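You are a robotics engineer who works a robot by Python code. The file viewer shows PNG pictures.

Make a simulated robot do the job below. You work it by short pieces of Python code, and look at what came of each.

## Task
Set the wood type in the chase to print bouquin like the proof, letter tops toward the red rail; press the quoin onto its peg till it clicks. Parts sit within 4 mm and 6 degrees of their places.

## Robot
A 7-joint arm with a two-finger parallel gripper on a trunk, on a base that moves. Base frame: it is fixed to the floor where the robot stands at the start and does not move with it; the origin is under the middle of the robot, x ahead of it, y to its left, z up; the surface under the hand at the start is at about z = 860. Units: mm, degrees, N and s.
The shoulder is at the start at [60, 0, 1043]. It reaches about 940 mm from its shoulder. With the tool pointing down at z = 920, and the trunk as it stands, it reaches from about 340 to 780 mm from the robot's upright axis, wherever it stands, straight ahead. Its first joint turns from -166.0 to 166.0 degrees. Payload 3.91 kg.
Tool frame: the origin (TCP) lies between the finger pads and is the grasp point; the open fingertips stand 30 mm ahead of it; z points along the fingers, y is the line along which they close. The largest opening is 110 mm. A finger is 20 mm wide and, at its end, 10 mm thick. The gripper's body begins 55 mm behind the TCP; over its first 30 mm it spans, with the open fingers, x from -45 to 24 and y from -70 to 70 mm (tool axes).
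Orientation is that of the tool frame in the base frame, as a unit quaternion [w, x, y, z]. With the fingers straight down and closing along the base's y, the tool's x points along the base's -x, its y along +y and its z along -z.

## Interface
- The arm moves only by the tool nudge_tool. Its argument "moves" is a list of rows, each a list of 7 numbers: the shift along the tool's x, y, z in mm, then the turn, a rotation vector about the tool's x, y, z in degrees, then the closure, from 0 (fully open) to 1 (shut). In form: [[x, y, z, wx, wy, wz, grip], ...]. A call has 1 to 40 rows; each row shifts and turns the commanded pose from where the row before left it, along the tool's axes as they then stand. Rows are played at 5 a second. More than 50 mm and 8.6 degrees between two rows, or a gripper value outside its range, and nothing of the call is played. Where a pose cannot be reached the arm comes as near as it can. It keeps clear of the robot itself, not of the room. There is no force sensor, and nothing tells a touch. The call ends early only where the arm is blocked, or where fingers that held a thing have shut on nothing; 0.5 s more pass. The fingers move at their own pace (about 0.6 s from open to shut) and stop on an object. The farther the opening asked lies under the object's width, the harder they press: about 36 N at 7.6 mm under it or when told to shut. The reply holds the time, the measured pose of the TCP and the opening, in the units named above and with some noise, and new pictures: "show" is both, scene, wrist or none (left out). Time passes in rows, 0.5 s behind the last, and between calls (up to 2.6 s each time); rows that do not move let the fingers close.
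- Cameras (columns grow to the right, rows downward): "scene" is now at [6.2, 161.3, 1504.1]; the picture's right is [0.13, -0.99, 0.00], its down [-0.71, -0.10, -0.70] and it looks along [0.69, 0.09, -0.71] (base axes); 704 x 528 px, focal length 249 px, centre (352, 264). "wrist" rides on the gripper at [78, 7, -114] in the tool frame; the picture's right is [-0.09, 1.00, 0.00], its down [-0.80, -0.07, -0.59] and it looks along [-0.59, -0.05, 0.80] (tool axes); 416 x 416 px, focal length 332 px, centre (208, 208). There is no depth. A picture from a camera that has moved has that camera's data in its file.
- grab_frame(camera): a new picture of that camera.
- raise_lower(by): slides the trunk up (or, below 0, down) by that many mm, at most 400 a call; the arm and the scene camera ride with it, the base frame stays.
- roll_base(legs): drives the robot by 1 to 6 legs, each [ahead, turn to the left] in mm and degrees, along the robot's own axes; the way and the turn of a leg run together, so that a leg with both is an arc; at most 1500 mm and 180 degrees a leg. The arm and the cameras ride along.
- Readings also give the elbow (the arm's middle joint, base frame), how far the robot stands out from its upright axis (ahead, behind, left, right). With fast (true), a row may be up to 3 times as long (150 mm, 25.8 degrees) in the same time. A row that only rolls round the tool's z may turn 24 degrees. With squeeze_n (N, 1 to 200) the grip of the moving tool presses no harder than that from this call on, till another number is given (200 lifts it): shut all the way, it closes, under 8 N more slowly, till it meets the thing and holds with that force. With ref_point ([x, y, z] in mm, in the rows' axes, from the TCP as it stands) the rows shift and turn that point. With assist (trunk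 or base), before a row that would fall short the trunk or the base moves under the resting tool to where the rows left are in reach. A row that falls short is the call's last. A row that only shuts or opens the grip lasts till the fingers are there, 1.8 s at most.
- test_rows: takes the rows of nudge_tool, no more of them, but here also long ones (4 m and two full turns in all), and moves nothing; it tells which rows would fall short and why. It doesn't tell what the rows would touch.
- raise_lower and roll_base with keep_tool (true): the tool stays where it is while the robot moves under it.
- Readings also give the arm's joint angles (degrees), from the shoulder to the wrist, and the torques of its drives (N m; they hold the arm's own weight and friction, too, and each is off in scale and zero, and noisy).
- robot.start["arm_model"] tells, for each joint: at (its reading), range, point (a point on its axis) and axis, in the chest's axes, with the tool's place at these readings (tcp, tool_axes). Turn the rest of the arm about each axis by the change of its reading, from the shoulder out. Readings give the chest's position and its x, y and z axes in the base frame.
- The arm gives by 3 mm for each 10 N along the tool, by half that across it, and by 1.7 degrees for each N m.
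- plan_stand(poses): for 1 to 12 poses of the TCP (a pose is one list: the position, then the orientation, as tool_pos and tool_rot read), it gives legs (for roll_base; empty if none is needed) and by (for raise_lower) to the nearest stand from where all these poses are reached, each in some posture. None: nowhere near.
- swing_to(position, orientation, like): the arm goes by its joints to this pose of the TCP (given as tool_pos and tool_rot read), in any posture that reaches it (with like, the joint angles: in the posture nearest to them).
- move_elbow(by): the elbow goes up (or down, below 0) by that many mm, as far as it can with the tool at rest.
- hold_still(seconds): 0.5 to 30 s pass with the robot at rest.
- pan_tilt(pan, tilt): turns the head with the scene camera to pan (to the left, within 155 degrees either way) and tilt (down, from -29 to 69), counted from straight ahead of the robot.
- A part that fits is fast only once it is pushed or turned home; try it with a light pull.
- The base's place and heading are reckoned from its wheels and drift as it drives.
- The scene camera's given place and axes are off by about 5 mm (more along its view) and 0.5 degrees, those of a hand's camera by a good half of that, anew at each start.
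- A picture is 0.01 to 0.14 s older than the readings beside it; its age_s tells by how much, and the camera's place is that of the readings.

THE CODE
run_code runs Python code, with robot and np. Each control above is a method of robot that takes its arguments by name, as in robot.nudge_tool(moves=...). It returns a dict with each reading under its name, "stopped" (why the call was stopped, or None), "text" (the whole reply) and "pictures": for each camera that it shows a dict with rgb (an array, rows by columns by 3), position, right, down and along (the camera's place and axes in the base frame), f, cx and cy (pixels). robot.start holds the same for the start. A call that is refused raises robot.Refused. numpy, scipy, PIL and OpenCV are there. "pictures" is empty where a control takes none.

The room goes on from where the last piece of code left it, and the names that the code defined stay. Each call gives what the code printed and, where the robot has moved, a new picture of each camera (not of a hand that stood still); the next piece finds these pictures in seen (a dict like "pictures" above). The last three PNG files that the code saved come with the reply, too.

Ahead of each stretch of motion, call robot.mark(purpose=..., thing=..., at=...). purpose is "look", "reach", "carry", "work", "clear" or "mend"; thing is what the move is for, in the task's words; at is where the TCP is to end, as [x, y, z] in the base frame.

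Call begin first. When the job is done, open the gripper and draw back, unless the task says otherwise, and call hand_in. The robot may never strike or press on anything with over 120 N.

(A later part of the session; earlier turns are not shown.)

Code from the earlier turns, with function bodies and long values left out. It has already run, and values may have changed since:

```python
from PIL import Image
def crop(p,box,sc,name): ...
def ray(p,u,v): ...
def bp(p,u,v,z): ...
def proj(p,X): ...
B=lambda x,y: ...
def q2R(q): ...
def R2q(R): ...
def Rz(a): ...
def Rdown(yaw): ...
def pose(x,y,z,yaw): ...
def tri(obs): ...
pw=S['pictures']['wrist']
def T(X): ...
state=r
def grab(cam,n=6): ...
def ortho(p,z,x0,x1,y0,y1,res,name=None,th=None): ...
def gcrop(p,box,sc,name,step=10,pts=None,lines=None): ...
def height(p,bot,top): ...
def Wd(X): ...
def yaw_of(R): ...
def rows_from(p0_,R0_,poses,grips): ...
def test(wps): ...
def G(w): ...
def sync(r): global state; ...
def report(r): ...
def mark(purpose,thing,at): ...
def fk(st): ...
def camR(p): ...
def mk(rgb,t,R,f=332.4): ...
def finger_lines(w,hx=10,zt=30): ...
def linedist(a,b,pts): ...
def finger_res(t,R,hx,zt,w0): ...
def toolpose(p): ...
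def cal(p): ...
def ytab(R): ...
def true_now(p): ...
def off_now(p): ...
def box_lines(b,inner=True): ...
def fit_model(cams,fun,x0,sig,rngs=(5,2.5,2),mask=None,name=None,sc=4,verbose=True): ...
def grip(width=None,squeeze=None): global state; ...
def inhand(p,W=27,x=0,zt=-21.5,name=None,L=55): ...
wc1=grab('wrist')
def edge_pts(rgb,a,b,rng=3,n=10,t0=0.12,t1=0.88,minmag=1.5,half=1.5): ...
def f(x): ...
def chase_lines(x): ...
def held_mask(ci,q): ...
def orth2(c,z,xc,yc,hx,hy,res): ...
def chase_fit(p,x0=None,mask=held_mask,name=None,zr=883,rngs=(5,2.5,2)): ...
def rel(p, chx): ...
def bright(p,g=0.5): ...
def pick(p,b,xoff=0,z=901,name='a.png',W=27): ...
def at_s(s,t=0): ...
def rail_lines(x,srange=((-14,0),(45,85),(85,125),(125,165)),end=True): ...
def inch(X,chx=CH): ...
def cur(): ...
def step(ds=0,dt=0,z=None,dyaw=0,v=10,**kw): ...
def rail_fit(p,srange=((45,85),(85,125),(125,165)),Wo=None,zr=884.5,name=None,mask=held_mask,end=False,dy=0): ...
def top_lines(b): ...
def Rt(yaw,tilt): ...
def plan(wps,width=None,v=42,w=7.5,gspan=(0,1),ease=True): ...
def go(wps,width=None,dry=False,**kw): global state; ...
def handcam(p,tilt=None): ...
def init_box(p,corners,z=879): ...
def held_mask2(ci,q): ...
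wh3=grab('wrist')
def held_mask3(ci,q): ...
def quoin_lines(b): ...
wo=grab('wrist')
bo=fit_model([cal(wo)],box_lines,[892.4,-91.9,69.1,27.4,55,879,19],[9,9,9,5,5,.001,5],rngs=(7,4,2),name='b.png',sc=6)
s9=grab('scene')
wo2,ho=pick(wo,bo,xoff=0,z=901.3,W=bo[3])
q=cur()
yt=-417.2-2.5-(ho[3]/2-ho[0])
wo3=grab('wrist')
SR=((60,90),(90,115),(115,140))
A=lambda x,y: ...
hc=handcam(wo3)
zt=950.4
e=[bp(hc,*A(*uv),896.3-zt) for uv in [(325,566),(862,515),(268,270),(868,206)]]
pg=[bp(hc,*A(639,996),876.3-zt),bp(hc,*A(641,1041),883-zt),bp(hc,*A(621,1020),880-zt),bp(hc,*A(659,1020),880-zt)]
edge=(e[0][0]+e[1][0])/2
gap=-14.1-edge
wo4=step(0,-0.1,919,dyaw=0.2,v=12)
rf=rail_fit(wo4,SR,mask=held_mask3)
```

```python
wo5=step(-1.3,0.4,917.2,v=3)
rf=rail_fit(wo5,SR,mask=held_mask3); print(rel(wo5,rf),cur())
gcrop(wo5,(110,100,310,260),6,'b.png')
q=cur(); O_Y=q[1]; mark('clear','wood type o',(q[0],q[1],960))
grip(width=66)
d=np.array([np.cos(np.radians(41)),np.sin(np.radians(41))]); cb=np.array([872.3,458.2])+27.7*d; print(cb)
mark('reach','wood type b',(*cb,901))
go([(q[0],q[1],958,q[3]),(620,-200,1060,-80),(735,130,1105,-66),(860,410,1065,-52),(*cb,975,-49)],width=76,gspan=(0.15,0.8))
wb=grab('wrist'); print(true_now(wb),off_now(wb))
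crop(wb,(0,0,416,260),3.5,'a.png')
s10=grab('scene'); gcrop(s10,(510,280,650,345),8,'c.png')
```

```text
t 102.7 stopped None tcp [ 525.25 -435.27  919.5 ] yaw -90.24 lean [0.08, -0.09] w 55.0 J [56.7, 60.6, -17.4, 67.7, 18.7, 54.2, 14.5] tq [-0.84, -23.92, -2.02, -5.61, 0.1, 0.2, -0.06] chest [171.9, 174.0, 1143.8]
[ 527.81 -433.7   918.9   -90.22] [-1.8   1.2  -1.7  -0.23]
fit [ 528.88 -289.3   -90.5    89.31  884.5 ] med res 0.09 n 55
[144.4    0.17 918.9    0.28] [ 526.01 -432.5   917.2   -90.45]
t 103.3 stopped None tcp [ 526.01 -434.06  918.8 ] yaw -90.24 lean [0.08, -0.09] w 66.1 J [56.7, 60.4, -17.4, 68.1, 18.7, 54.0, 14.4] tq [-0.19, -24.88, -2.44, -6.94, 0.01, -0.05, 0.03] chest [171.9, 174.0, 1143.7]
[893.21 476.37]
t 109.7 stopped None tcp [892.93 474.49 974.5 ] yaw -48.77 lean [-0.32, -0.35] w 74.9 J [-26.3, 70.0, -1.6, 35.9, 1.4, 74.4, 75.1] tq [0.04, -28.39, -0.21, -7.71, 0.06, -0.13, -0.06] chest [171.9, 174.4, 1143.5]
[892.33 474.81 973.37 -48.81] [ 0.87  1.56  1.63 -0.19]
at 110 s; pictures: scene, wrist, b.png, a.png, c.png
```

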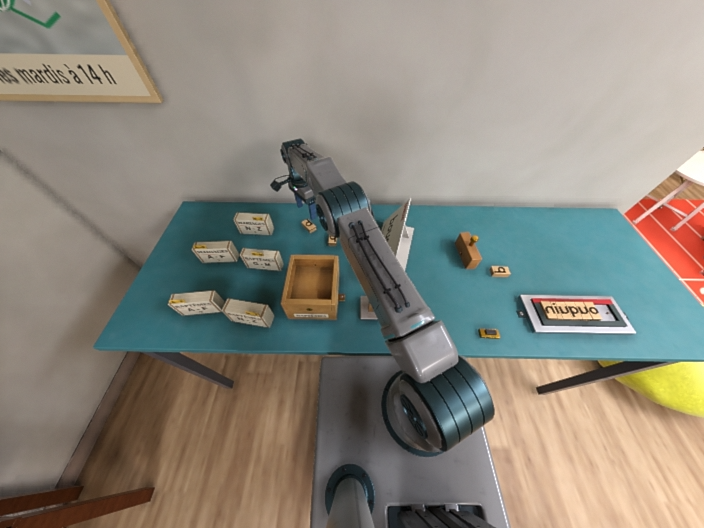

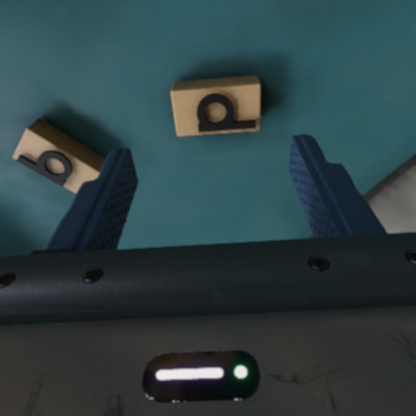

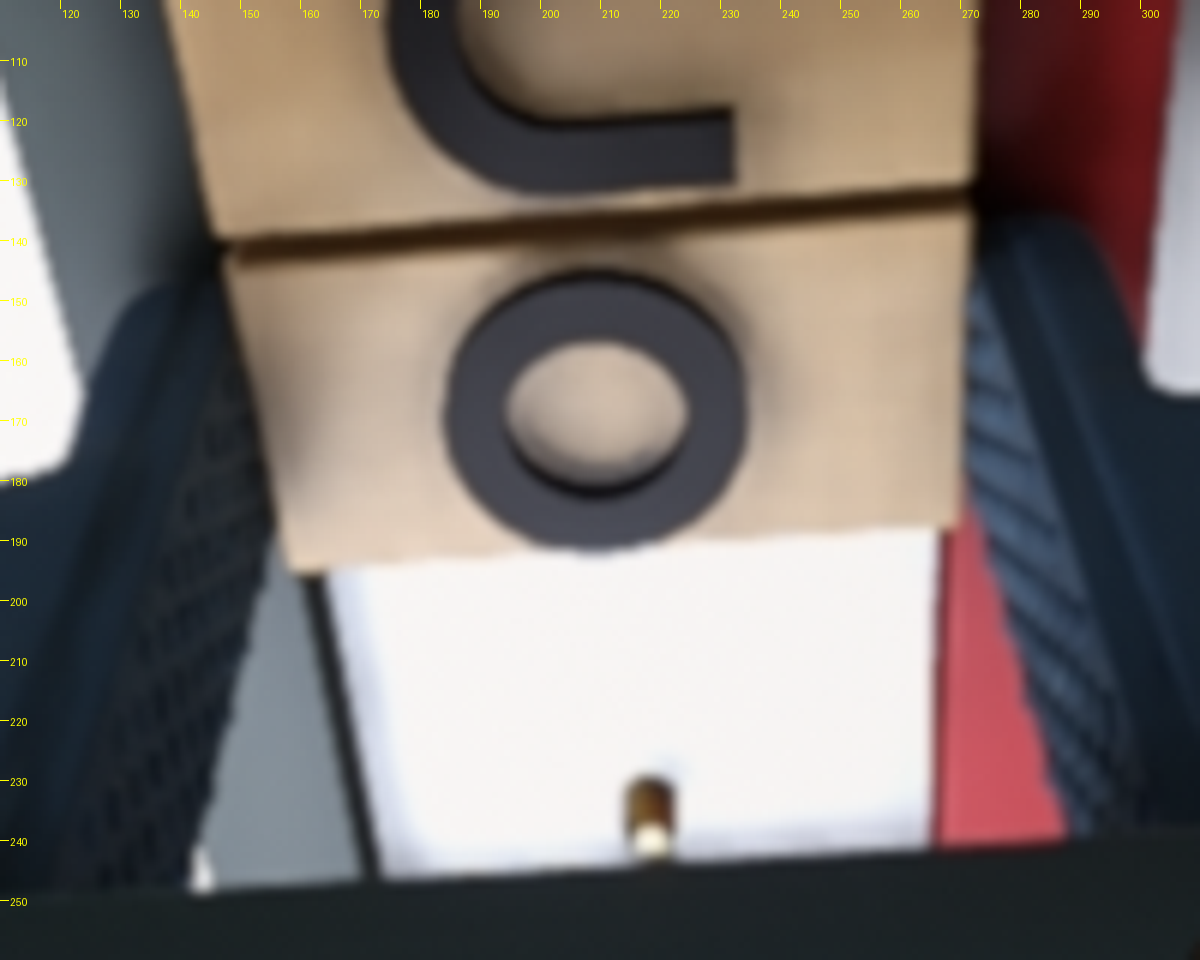

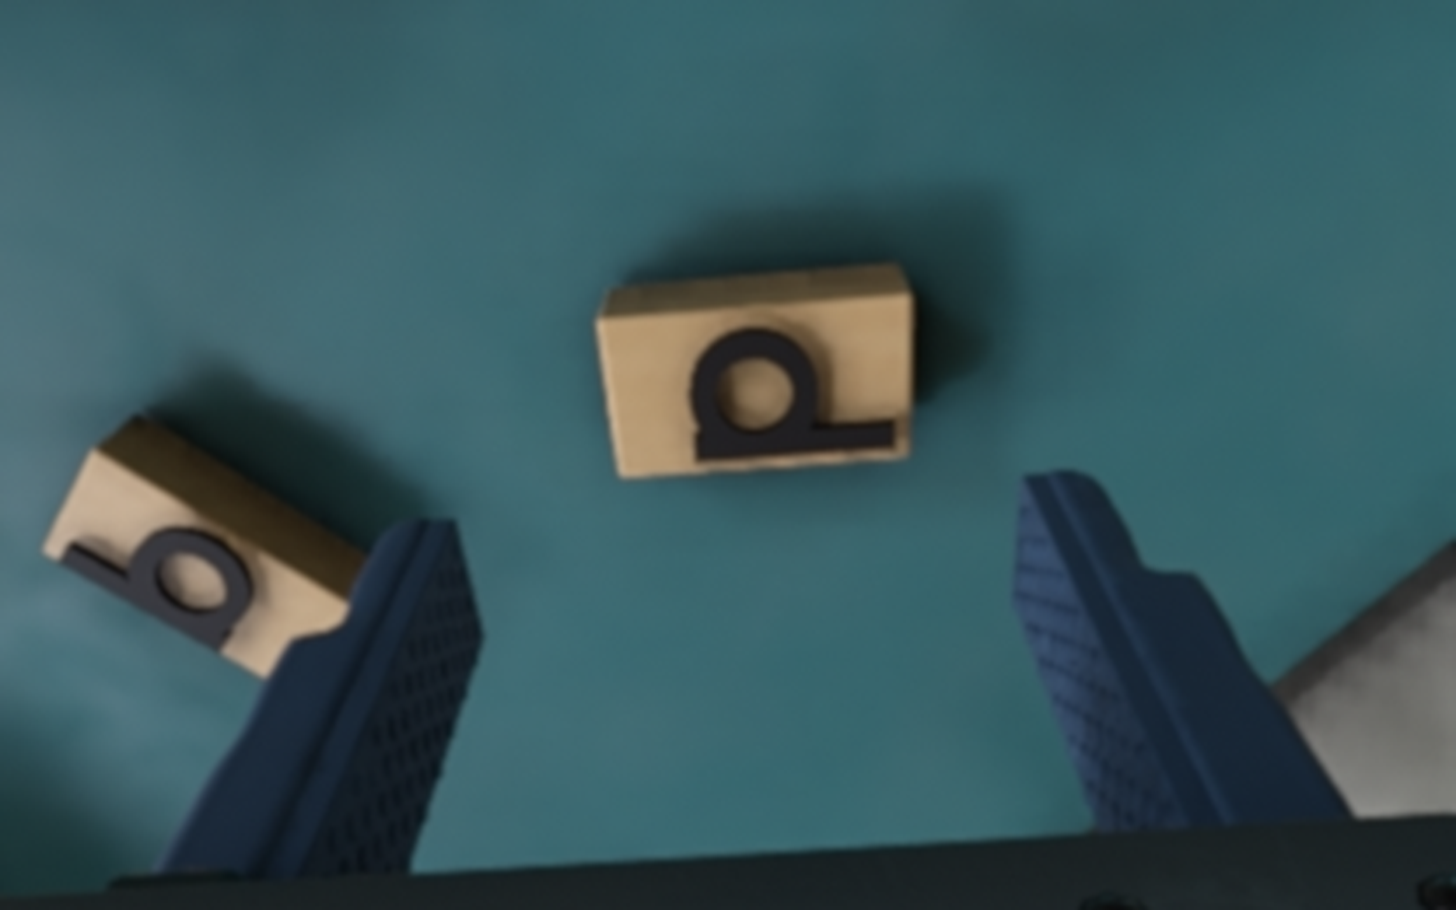

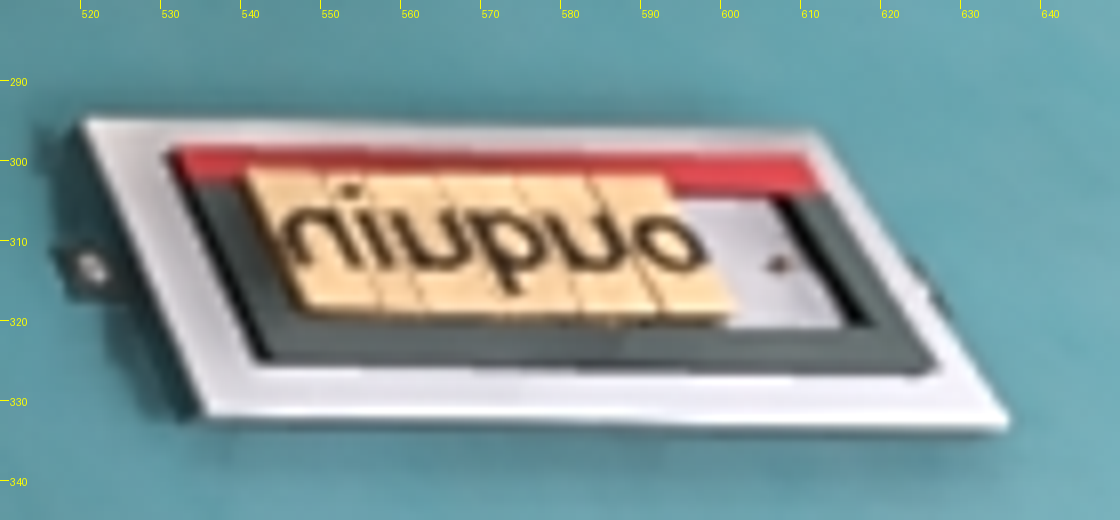

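```python
b0=init_box(wb,[(x/3.5,y/3.5) for x,y in [(597,318),(913,291),(911,458),(620,479)]])
bb=fit_model([cal(wb)],box_lines,b0,[9,9,9,5,5,.001,5],rngs=(3,2))
wb2,hb=pick(wb,bb,xoff=0,z=901.3,W=bb[3])
assert 53<state['width']<57.5
q=cur(); yt=O_Y-13.5-2.0-(hb[3]/2-hb[0]); mark('carry','wood type b',(525.7,yt+1.5,919))
go([(q[0]-1,q[1]-1,965,q[3]-1),(855,395,1050,-60),(790,262,1088,-78)])
wp=grab('wrist'); crop(wp,(0,0,416,260),3.6,'b.png')
```

```text
fit [894.61 476.02 -49.02  29.92  55.11 879.    19.16] med res 0.06 n 45
t 111.1 stopped None tcp [893.85 476.18 902.7 ] yaw -48.88 lean [0.2, -0.36] w 70.6 J [-26.5, 76.0, -1.8, 35.2, 1.4, 68.7, 75.3] tq [-0.35, -28.79, -0.46, -7.74, 0.01, -0.15, -0.01] chest [172.0, 174.4, 1143.5]
t 112.2 stopped None tcp [894.25 476.13 902.5 ] yaw -48.88 lean [0.2, -0.36] w 55.2 J [-26.5, 76.2, -1.8, 35.0, 1.4, 68.8, 75.3] tq [-0.76, -28.05, -0.59, -8.09, -0.04, -0.03, 0.01] chest [171.9, 175.3, 1143.6]
[895.16 476.45 901.45 -48.78] [ 0.15  0.81  1.48 -0.24]
fit [ -0.01  -0.29  -0.36  30.13  54.5  -22.86  18.63] med res 0.12 n 56
t 114.9 stopped None tcp [ 787.13  260.09 1088.  ] yaw -77.92 lean [-0.08, -0.08] w 55.2 J [-16.2, 31.5, -7.8, 91.1, 4.6, 57.7, 85.8] tq [-0.68, -20.09, -1.16, -7.43, 0.08, -0.12, 0.01] chest [172.0, 175.2, 1143.4]
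at 115 s; pictures: scene, wrist, a.png, b.png
```

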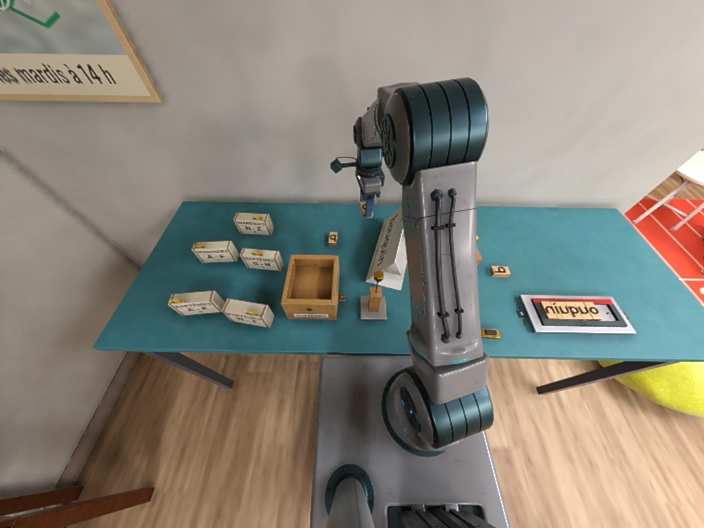

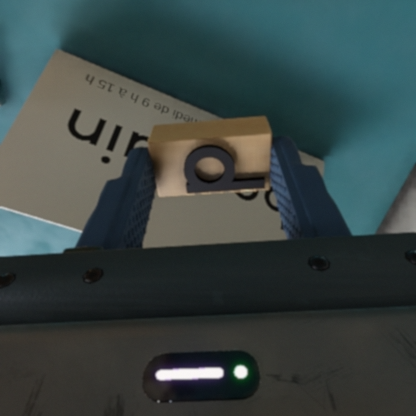

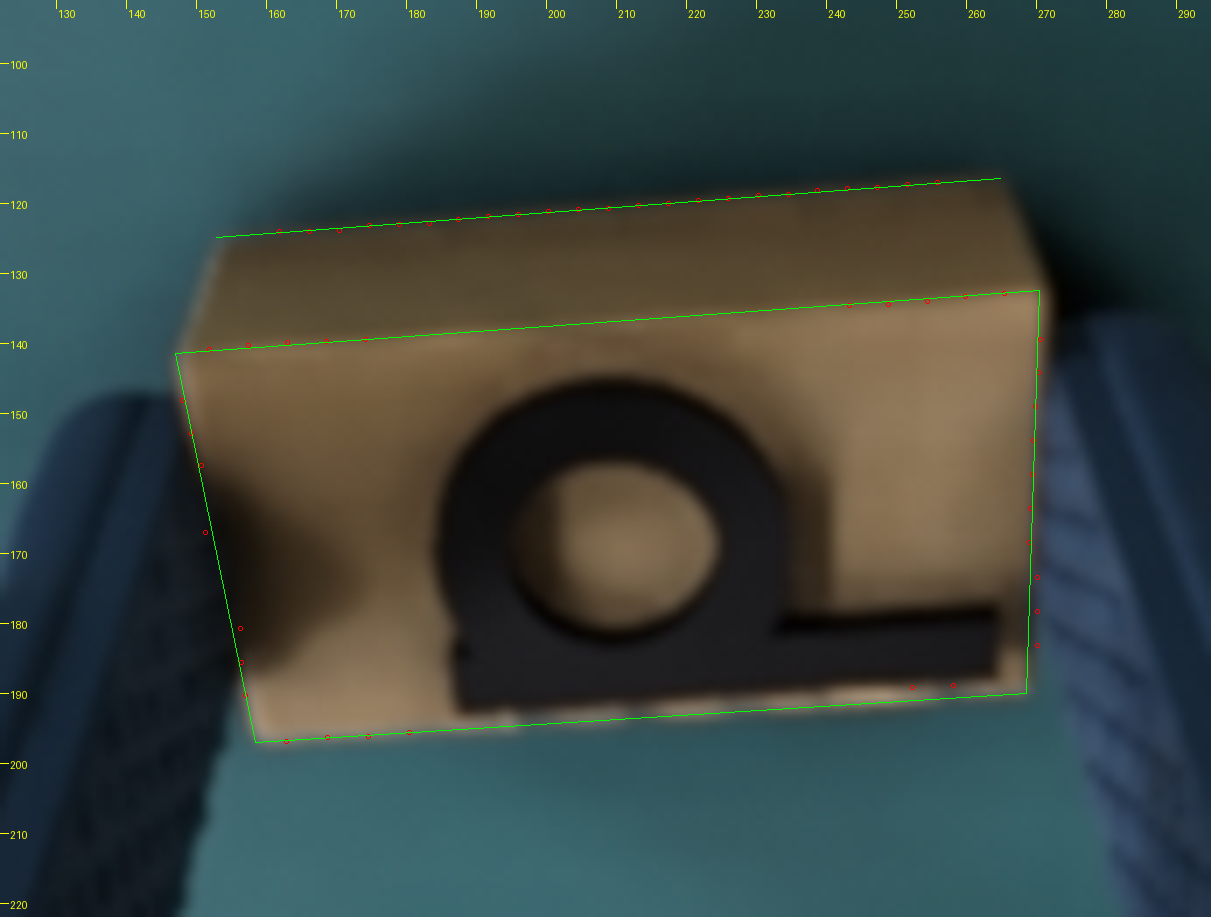

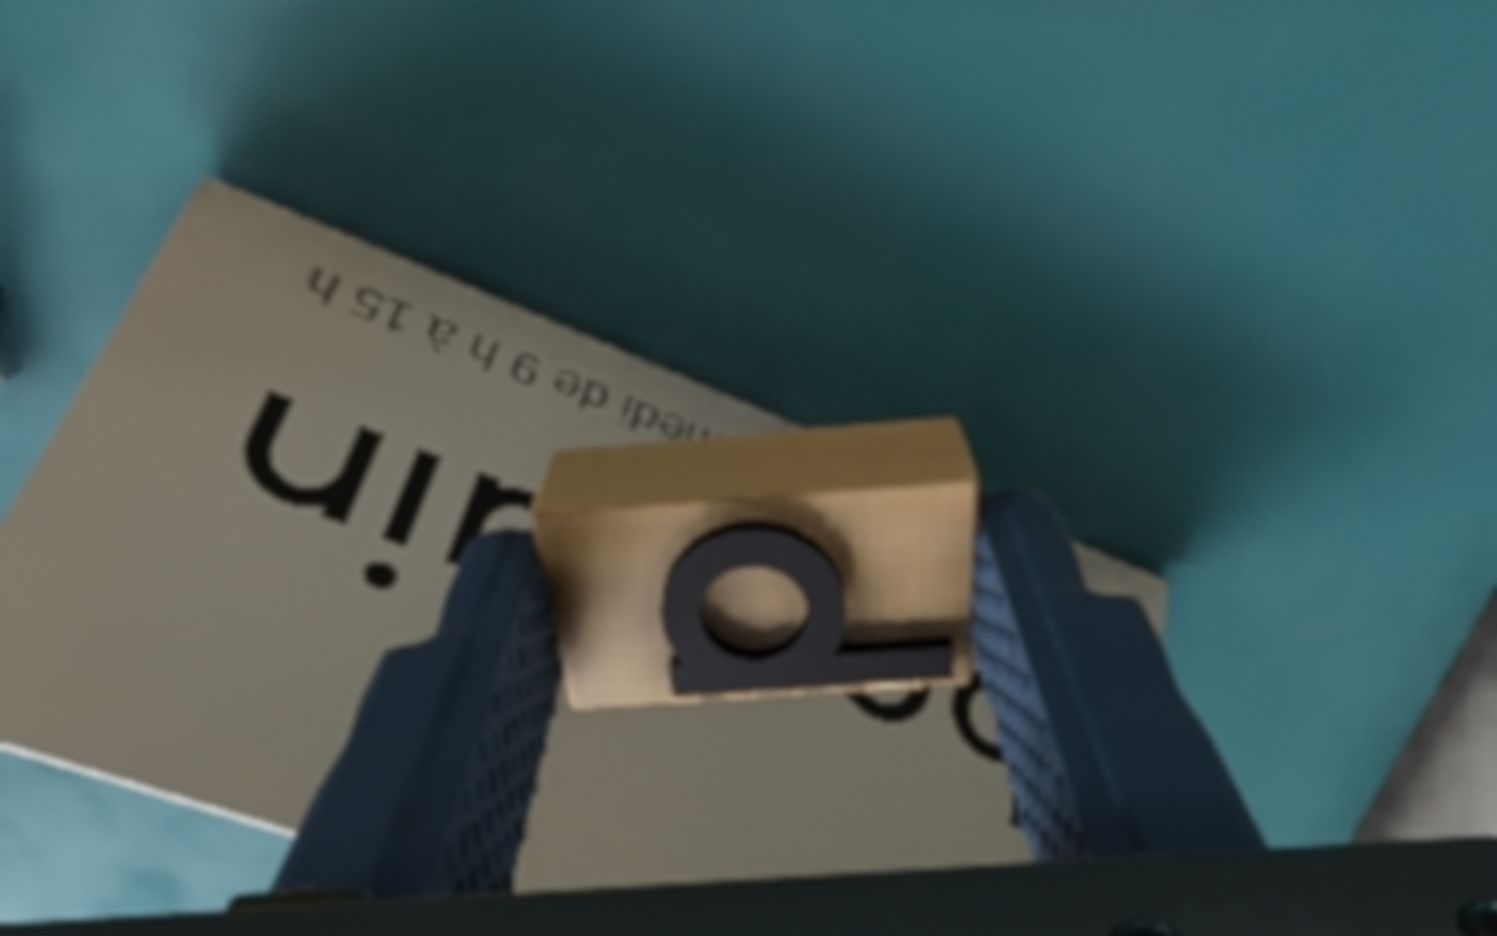

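```python
go([(720,70,1095,-82),(590,-280,1040,-88),(532,yt+15,990,-90.3),(525.6,yt,950,-90.45)])
wb3=grab('wrist'); print(true_now(wb3),off_now(wb3))
SR=((90,115),(115,140),(140,165))
rf=rail_fit(wb3,SR,mask=held_mask3); print(rel(wb3,rf))
hb3=inhand(wb3,W=30,x=0,zt=-22.8,L=54.5)
def cross_edge(p,x,z,t=(-22,22),rng=4):
    hc=handcam(p);pts=edge_pts(p['rgb'],proj(hc,[x,t[0],z]),proj(hc,[x,t[1],z]),rng=rng,n=20,t0=0,t1=1)
    X=np.array([bp(hc,*uv,z) for uv in pts]);k=np.polyfit(X[:,1],X[:,0],1);return np.median(X[:,0]),-np.degrees(k[0])
print(cross_edge(wb3,-17,896.3-950.6))
gcrop(wb3,(90,0,330,260),5,'b.png')
```

```text
t 119.6 stopped None tcp [ 527.28 -466.68  952.3 ] yaw -90.08 lean [-0.27, -0.39] w 55.2 J [58.8, 62.3, -17.6, 57.8, 17.2, 61.8, 15.5] tq [-0.34, -27.48, -2.36, -7.17, 0.02, -0.1, 0.02] chest [171.9, 174.8, 1143.4]
[ 528.39 -465.29  951.52  -90.08] [-2.79  2.21 -1.52 -0.37]
fit [ 528.39 -289.3   -90.55   89.45  884.5 ] med res 0.01 n 52
[175.98   1.71 951.52   0.48]
fit [  0.23  -0.02  -0.07  28.68  54.5  -23.46  20.36] med res 0.09 n 60
(np.float64(-17.520847258218616), np.float64(-0.4325769832350927))
at 120 s; pictures: scene, wrist, b.png
```

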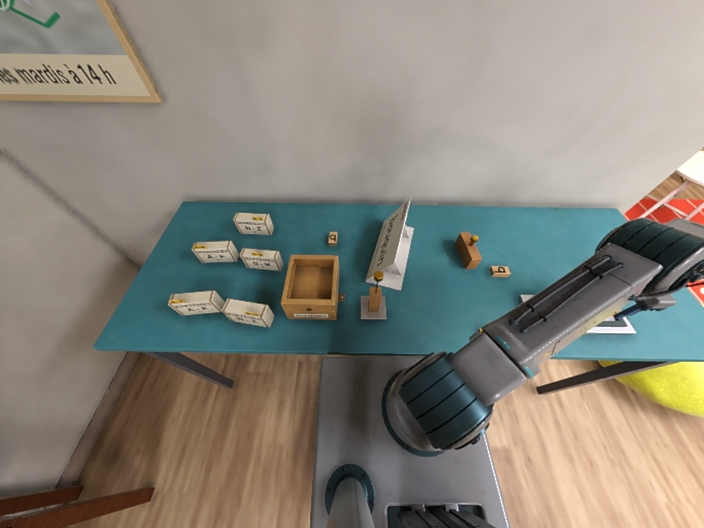

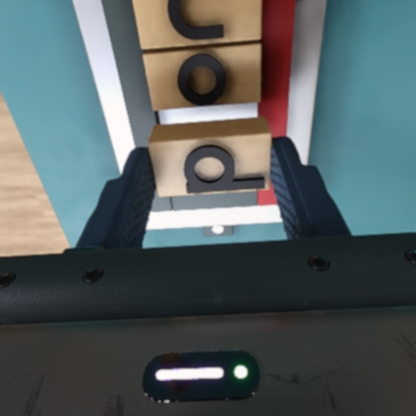

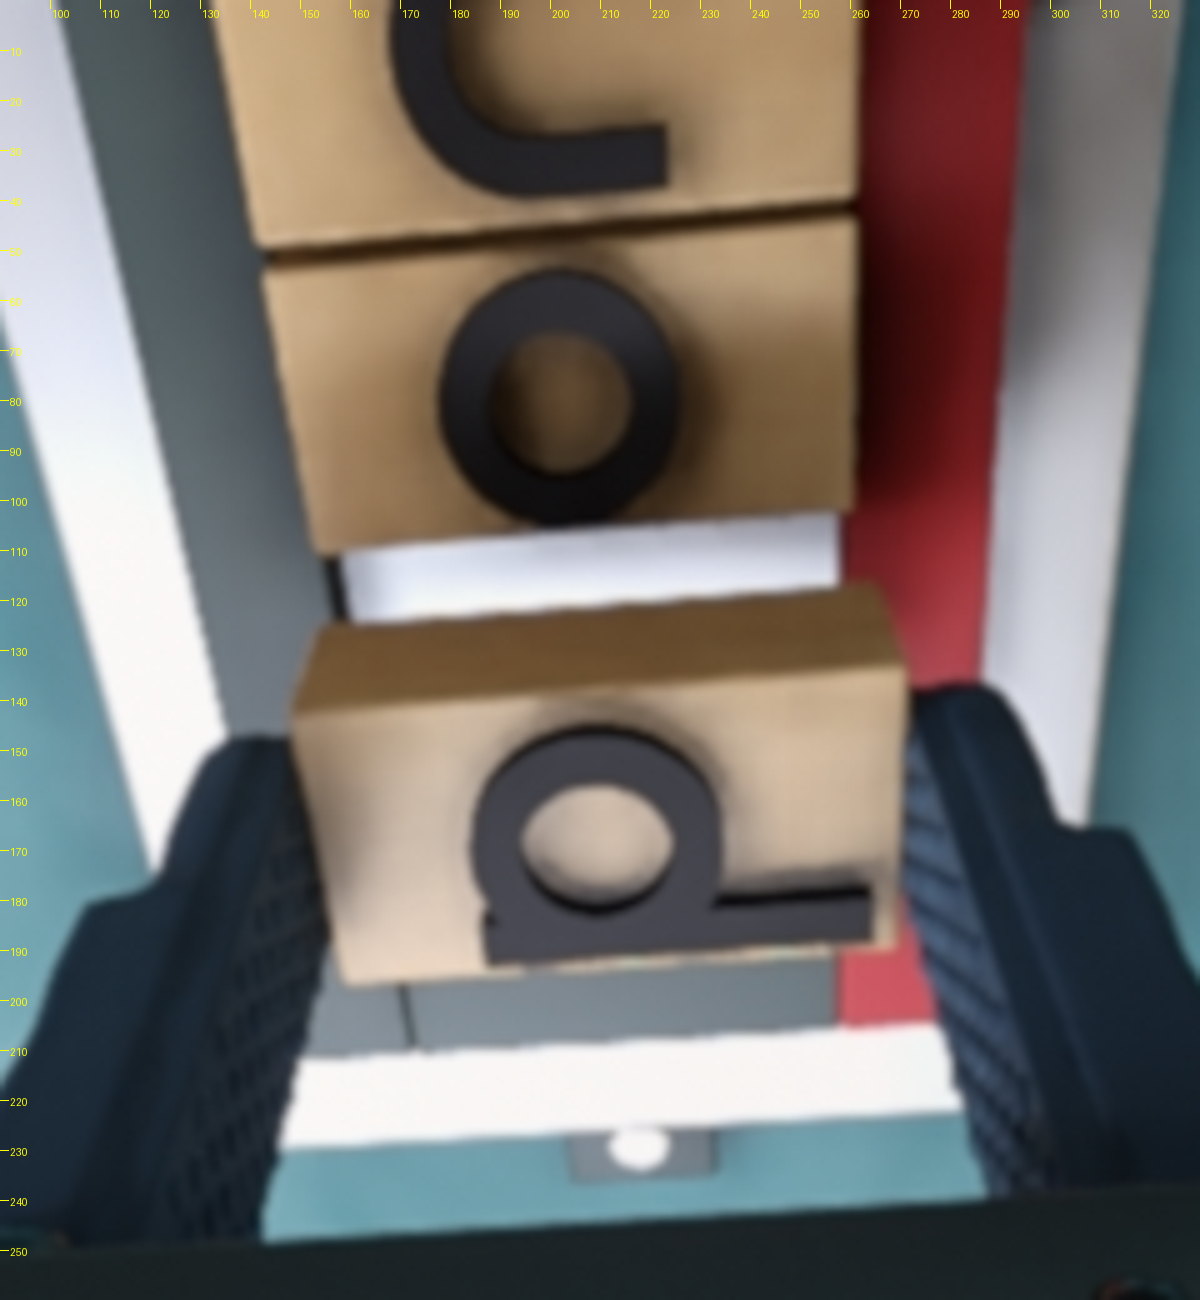

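```python
p=step(0,-1.5,929.5,dyaw=-0.35,v=12)
rf=rail_fit(p,SR,mask=held_mask3); q=rel(p,rf); print(q)
if abs(q[1])<0.9:
    wb4=step(0,-q[1]*0.7,918.8,v=8)
    rf=rail_fit(wb4,SR,mask=held_mask3); print(rel(wb4,rf))
    gcrop(wb4,(110,100,310,260),7,'b.png')
```

```text
t 120.8 stopped None tcp [ 525.95 -466.01  929.8 ] yaw -90.65 lean [-0.24, 0.1] w 55.2 J [59.2, 64.2, -17.2, 57.6, 17.6, 60.7, 15.7] tq [-0.16, -27.59, -2.35, -7.23, 0.07, -0.11, -0.06] chest [172.0, 174.8, 1143.4]
[ 526.01 -466.03  930.21  -90.49] [-1.91  2.97 -0.71 -0.31]
fit [ 527.3  -289.3   -90.43   89.33  884.5 ] med res 0.00 n 54
[176.73   0.04 930.21  -0.06]
t 121.8 stopped None tcp [ 524.33 -465.29  919.8 ] yaw -90.65 lean [-0.24, 0.1] w 55.2 J [59.3, 64.8, -17.0, 58.0, 17.8, 59.5, 15.4] tq [0.52, -25.94, -3.13, -7.21, -0.3, 0.09, 0.03] chest [172.1, 174.9, 1143.4]
[ 525.61 -464.59  919.63  -90.56] [-1.54  1.54 -0.83 -0.24]
fit [ 527.8  -289.3   -90.57   89.22  884.5 ] med res 0.01 n 56
[175.31  -0.45 919.63   0.01]
at 122 s; pictures: scene, wrist, b.png
```

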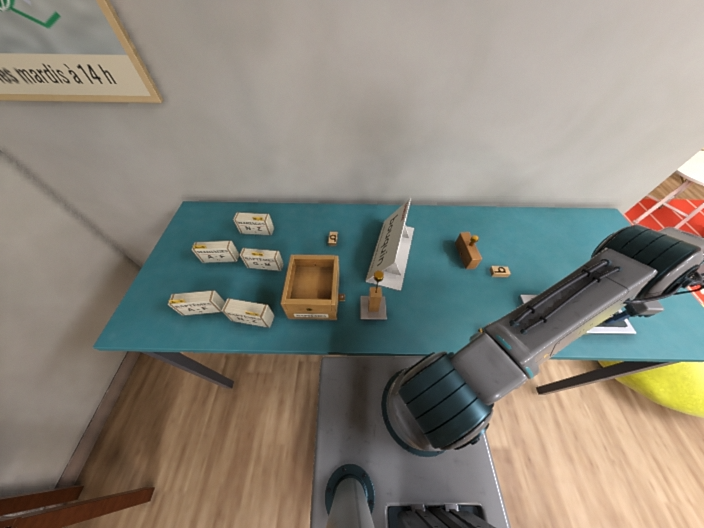

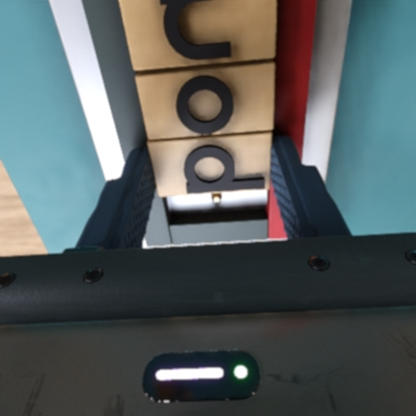

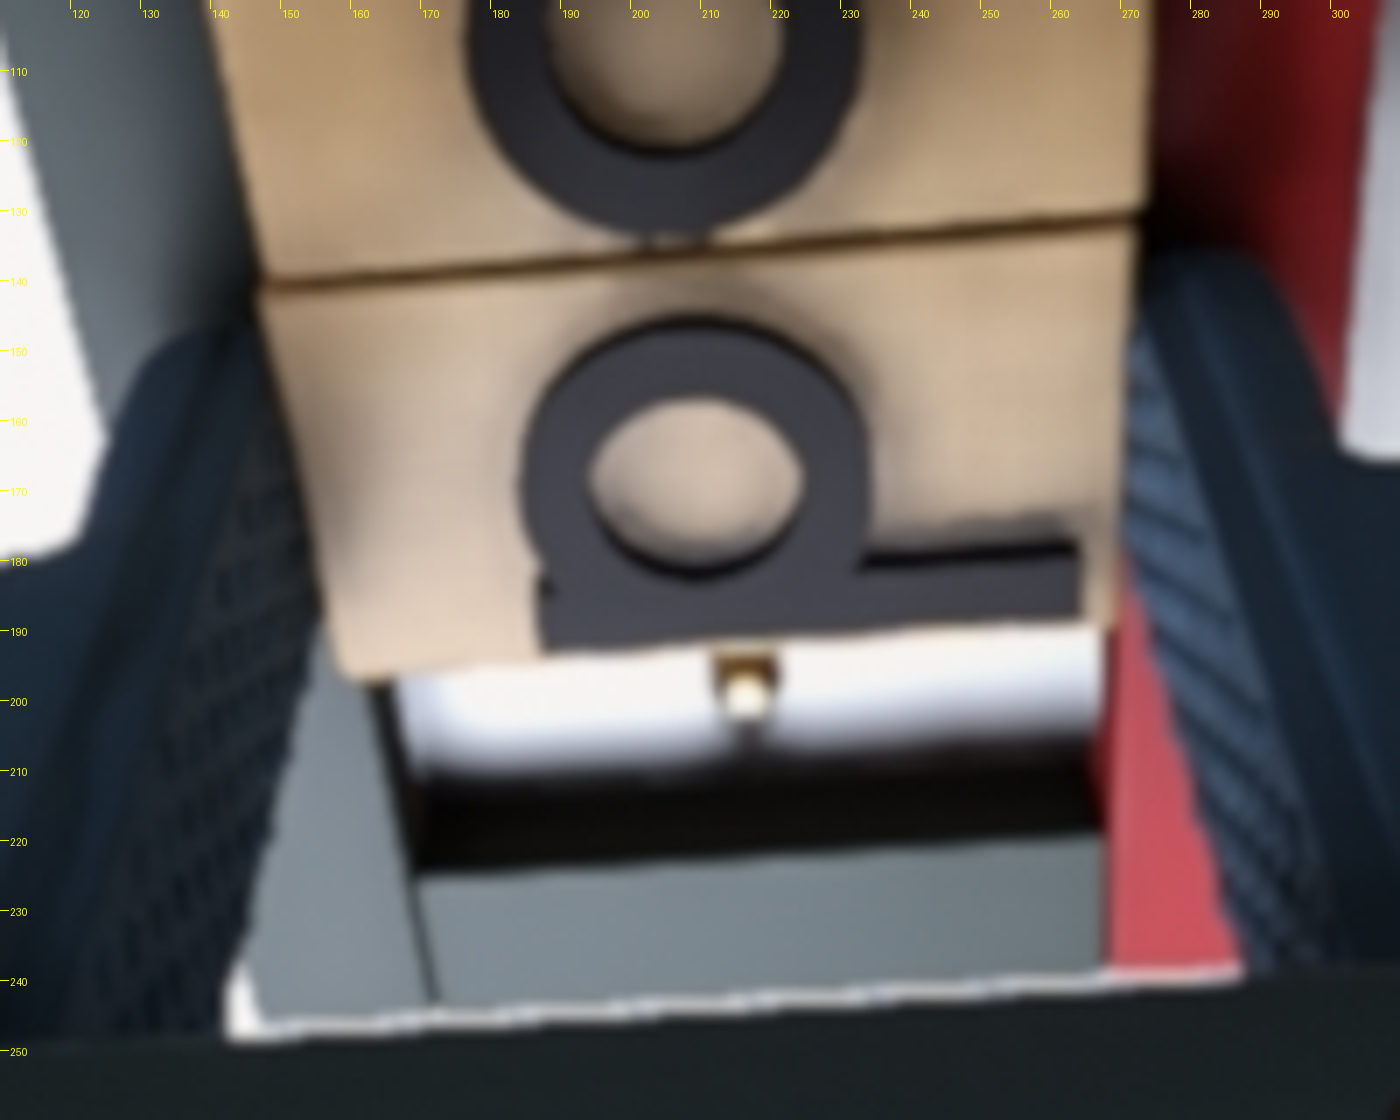

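```python
A=lambda x,y:(110+x/7,100+y/7);hc=handcam(wb4);zt=919.5
print('peg top',bp(hc,*A(746,698),883-zt))
print('end rail',bp(hc,*A(416,878),884.5-zt),bp(hc,*A(1105,829),884.5-zt))
print('b right',bp(hc,*A(340,683),-22.9),bp(hc,*A(1116,630),-22.9))
print(tri([(cal(wb4),*A(746,698)),(cal(wo3),90+641/5,1041/5),(cal(wh3),90+653/5,1186/5),(cal(wo4),*A(767,971)),(cal(wc1),227.6,225.2)]))
print(cur())
# the quoin on the table
Image.fromarray(ortho(s10,872,400,500,-160,-40,0.15)).save('a.png')
gcrop(bright(pw,0.7),(120,112,180,155),16,'b.png')
```

```text
peg top [ 28.47   0.55 -36.5 ]
end rail [ 43.33 -27.87 -35.  ] [ 42.75  28.67 -35.  ]
b right [ 15.22 -27.67 -22.9 ] [ 15.21  27.26 -22.9 ]
(array([ 526.41, -491.91,  884.39]), [array([ 0.9, -0.3]), array([0.2, 1.2]), array([-1.1, -0.3]), array([-1.7,  0.5]), array([ 0.9, -0.5])])
[ 524.07 -463.06  918.8   -90.8 ]
at 122 s; pictures: a.png, b.png
```

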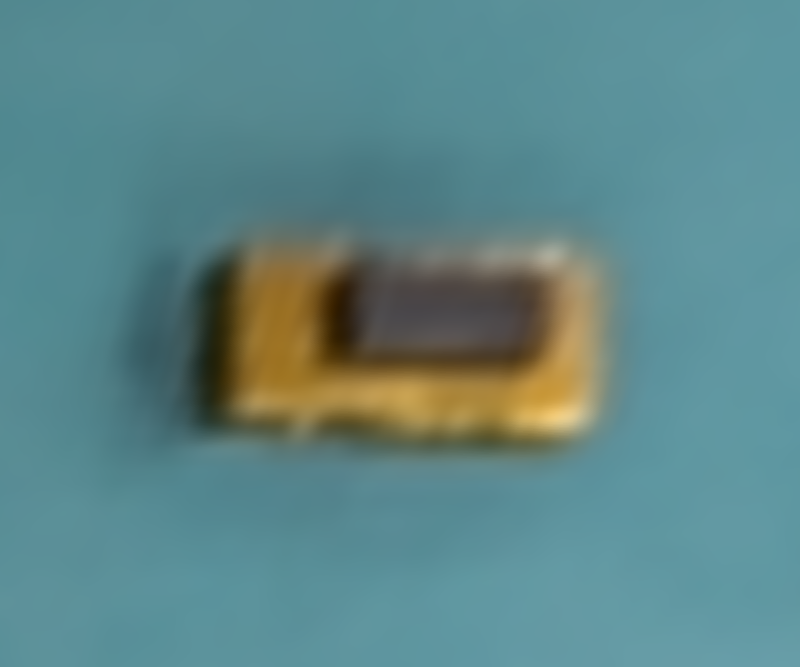

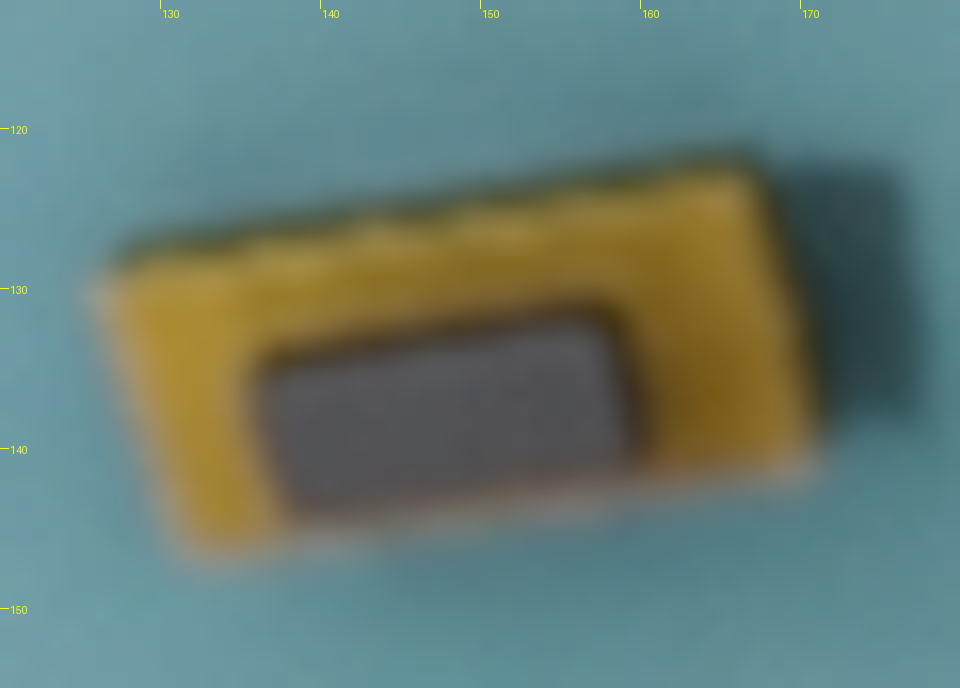

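```python
wb5=step(-1.8,0.4,917.8,v=3)
rf=rail_fit(wb5,SR,mask=held_mask3); print(rel(wb5,rf),cur())
print(cross_edge(wb4,43,884.5-919.5,rng=2.5),cross_edge(wb5,44.5,884.5-919,rng=2.5))
gcrop(wb5,(110,50,310,260),6,'b.png')
```

```text
t 122.5 stopped None tcp [ 525.33 -464.52  920.2 ] yaw -90.65 lean [-0.16, 0.01] w 55.2 J [59.1, 64.6, -17.0, 58.7, 17.8, 59.1, 15.5] tq [-0.15, -25.63, -2.82, -7.05, -0.18, 0.22, 0.02] chest [171.9, 175.0, 1143.4]
[ 525.4  -461.83  919.53  -90.51] [-0.91  0.57 -1.73 -0.29]
fit [ 527.14 -289.3   -90.45   89.42  884.5 ] med res 0.01 n 56
[172.54  -0.39 919.53  -0.06] [ 524.49 -461.26  917.8   -90.8 ]
(np.float64(43.95417420025159), np.float64(0.08275306853701649)) (np.float64(45.61683954979368), np.float64(0.06022052680740165))
at 122 s; pictures: scene, wrist, b.png
```

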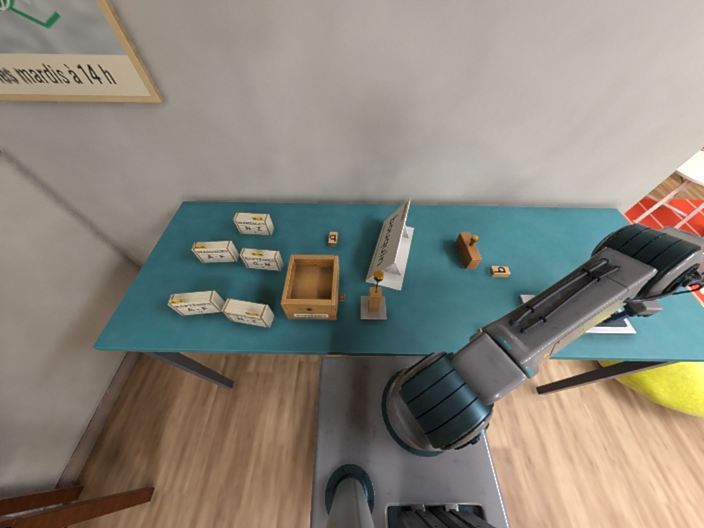

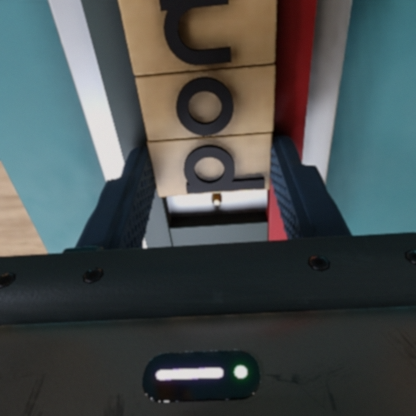

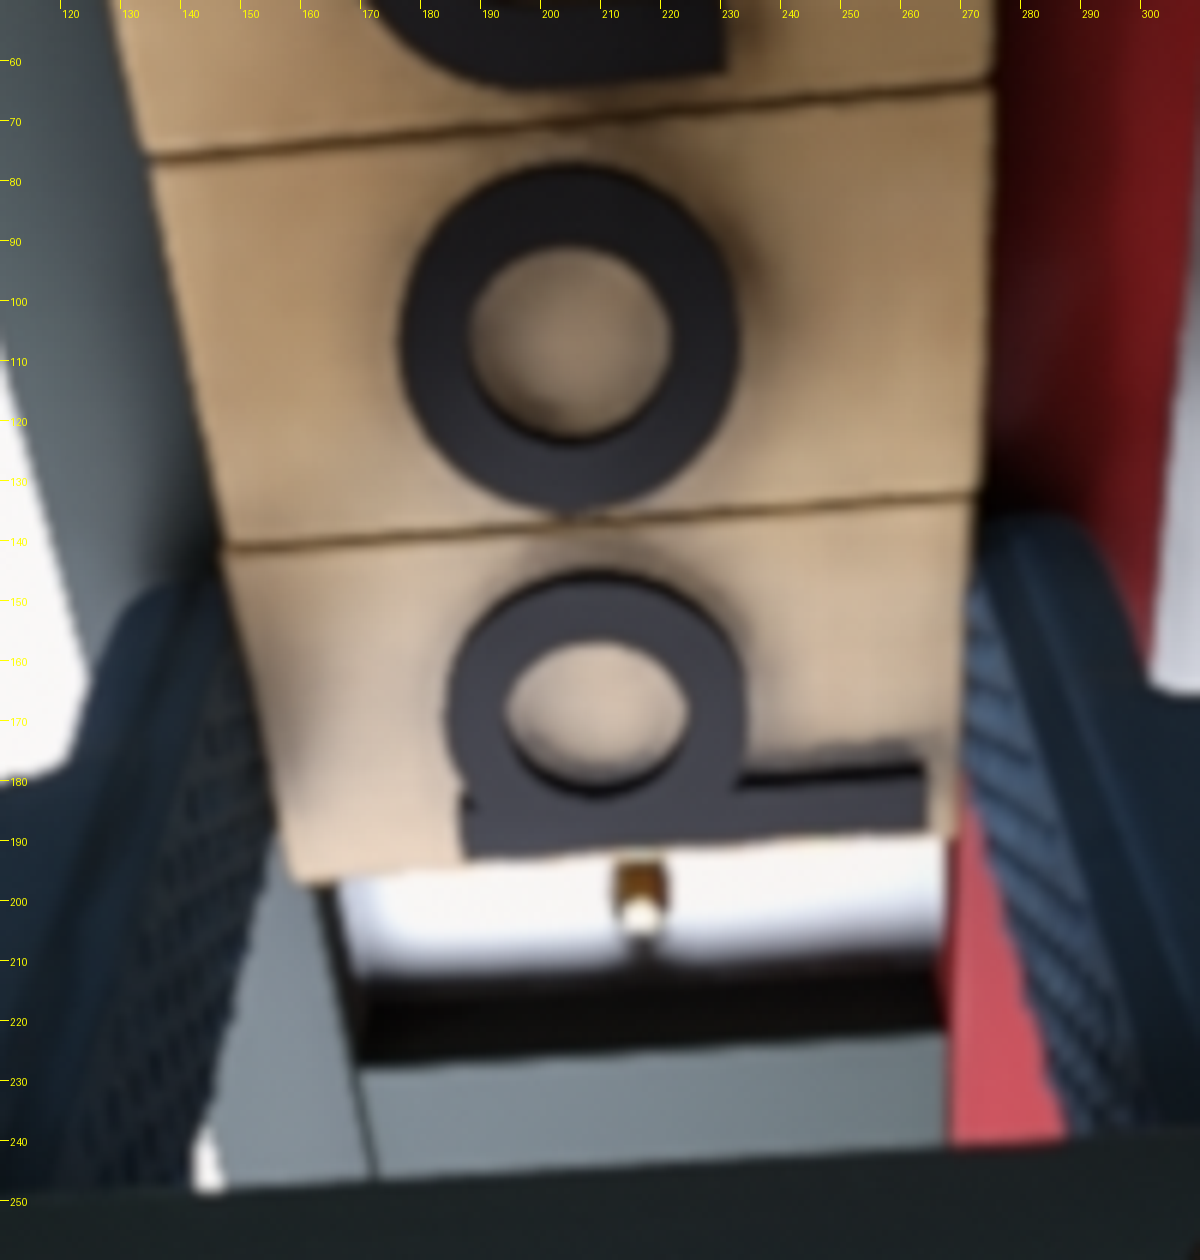

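```python
q=cur(); B_CMD=q.copy(); mark('clear','wood type b',(q[0],q[1],960))
grip(width=66)
mark('reach','quoin',(463,-113,901))
go([(q[0],q[1],958,q[3]),(500,-300,1000,-50),(467,-135,985,-9),(462,-112,960,-3)],width=50,gspan=(0.3,0.9))
wk=grab('wrist'); print(true_now(wk),off_now(wk))
gcrop(bright(wk,0.7),(140,60,280,170),10,'a.png')
s11=grab('scene'); gcrop(s11,(510,280,650,345),8,'c.png')
```

```text
t 123.0 stopped None tcp [ 525.52 -463.83  918.7 ] yaw -90.65 lean [-0.16, 0.01] w 65.9 J [59.1, 64.7, -17.0, 58.6, 17.8, 59.1, 15.5] tq [-0.07, -26.65, -2.71, -7.5, -0.02, 0.04, 0.01] chest [171.9, 174.9, 1143.4]
t 126.5 stopped None tcp [ 461.75 -114.1   960.  ] yaw -3.06 lean [-0.03, -0.34] w 51.3 J [54.1, 22.3, 1.5, 137.2, -2.3, 20.3, -46.5] tq [-0.44, -13.9, -0.29, -3.71, 0.05, -0.03, 0.01] chest [171.8, 175.1, 1143.4]
[ 463.11 -114.47  960.91   -3.04] [-1.11  2.47 -0.91  0.04]
at 126 s; pictures: scene, wrist, a.png, c.png
```

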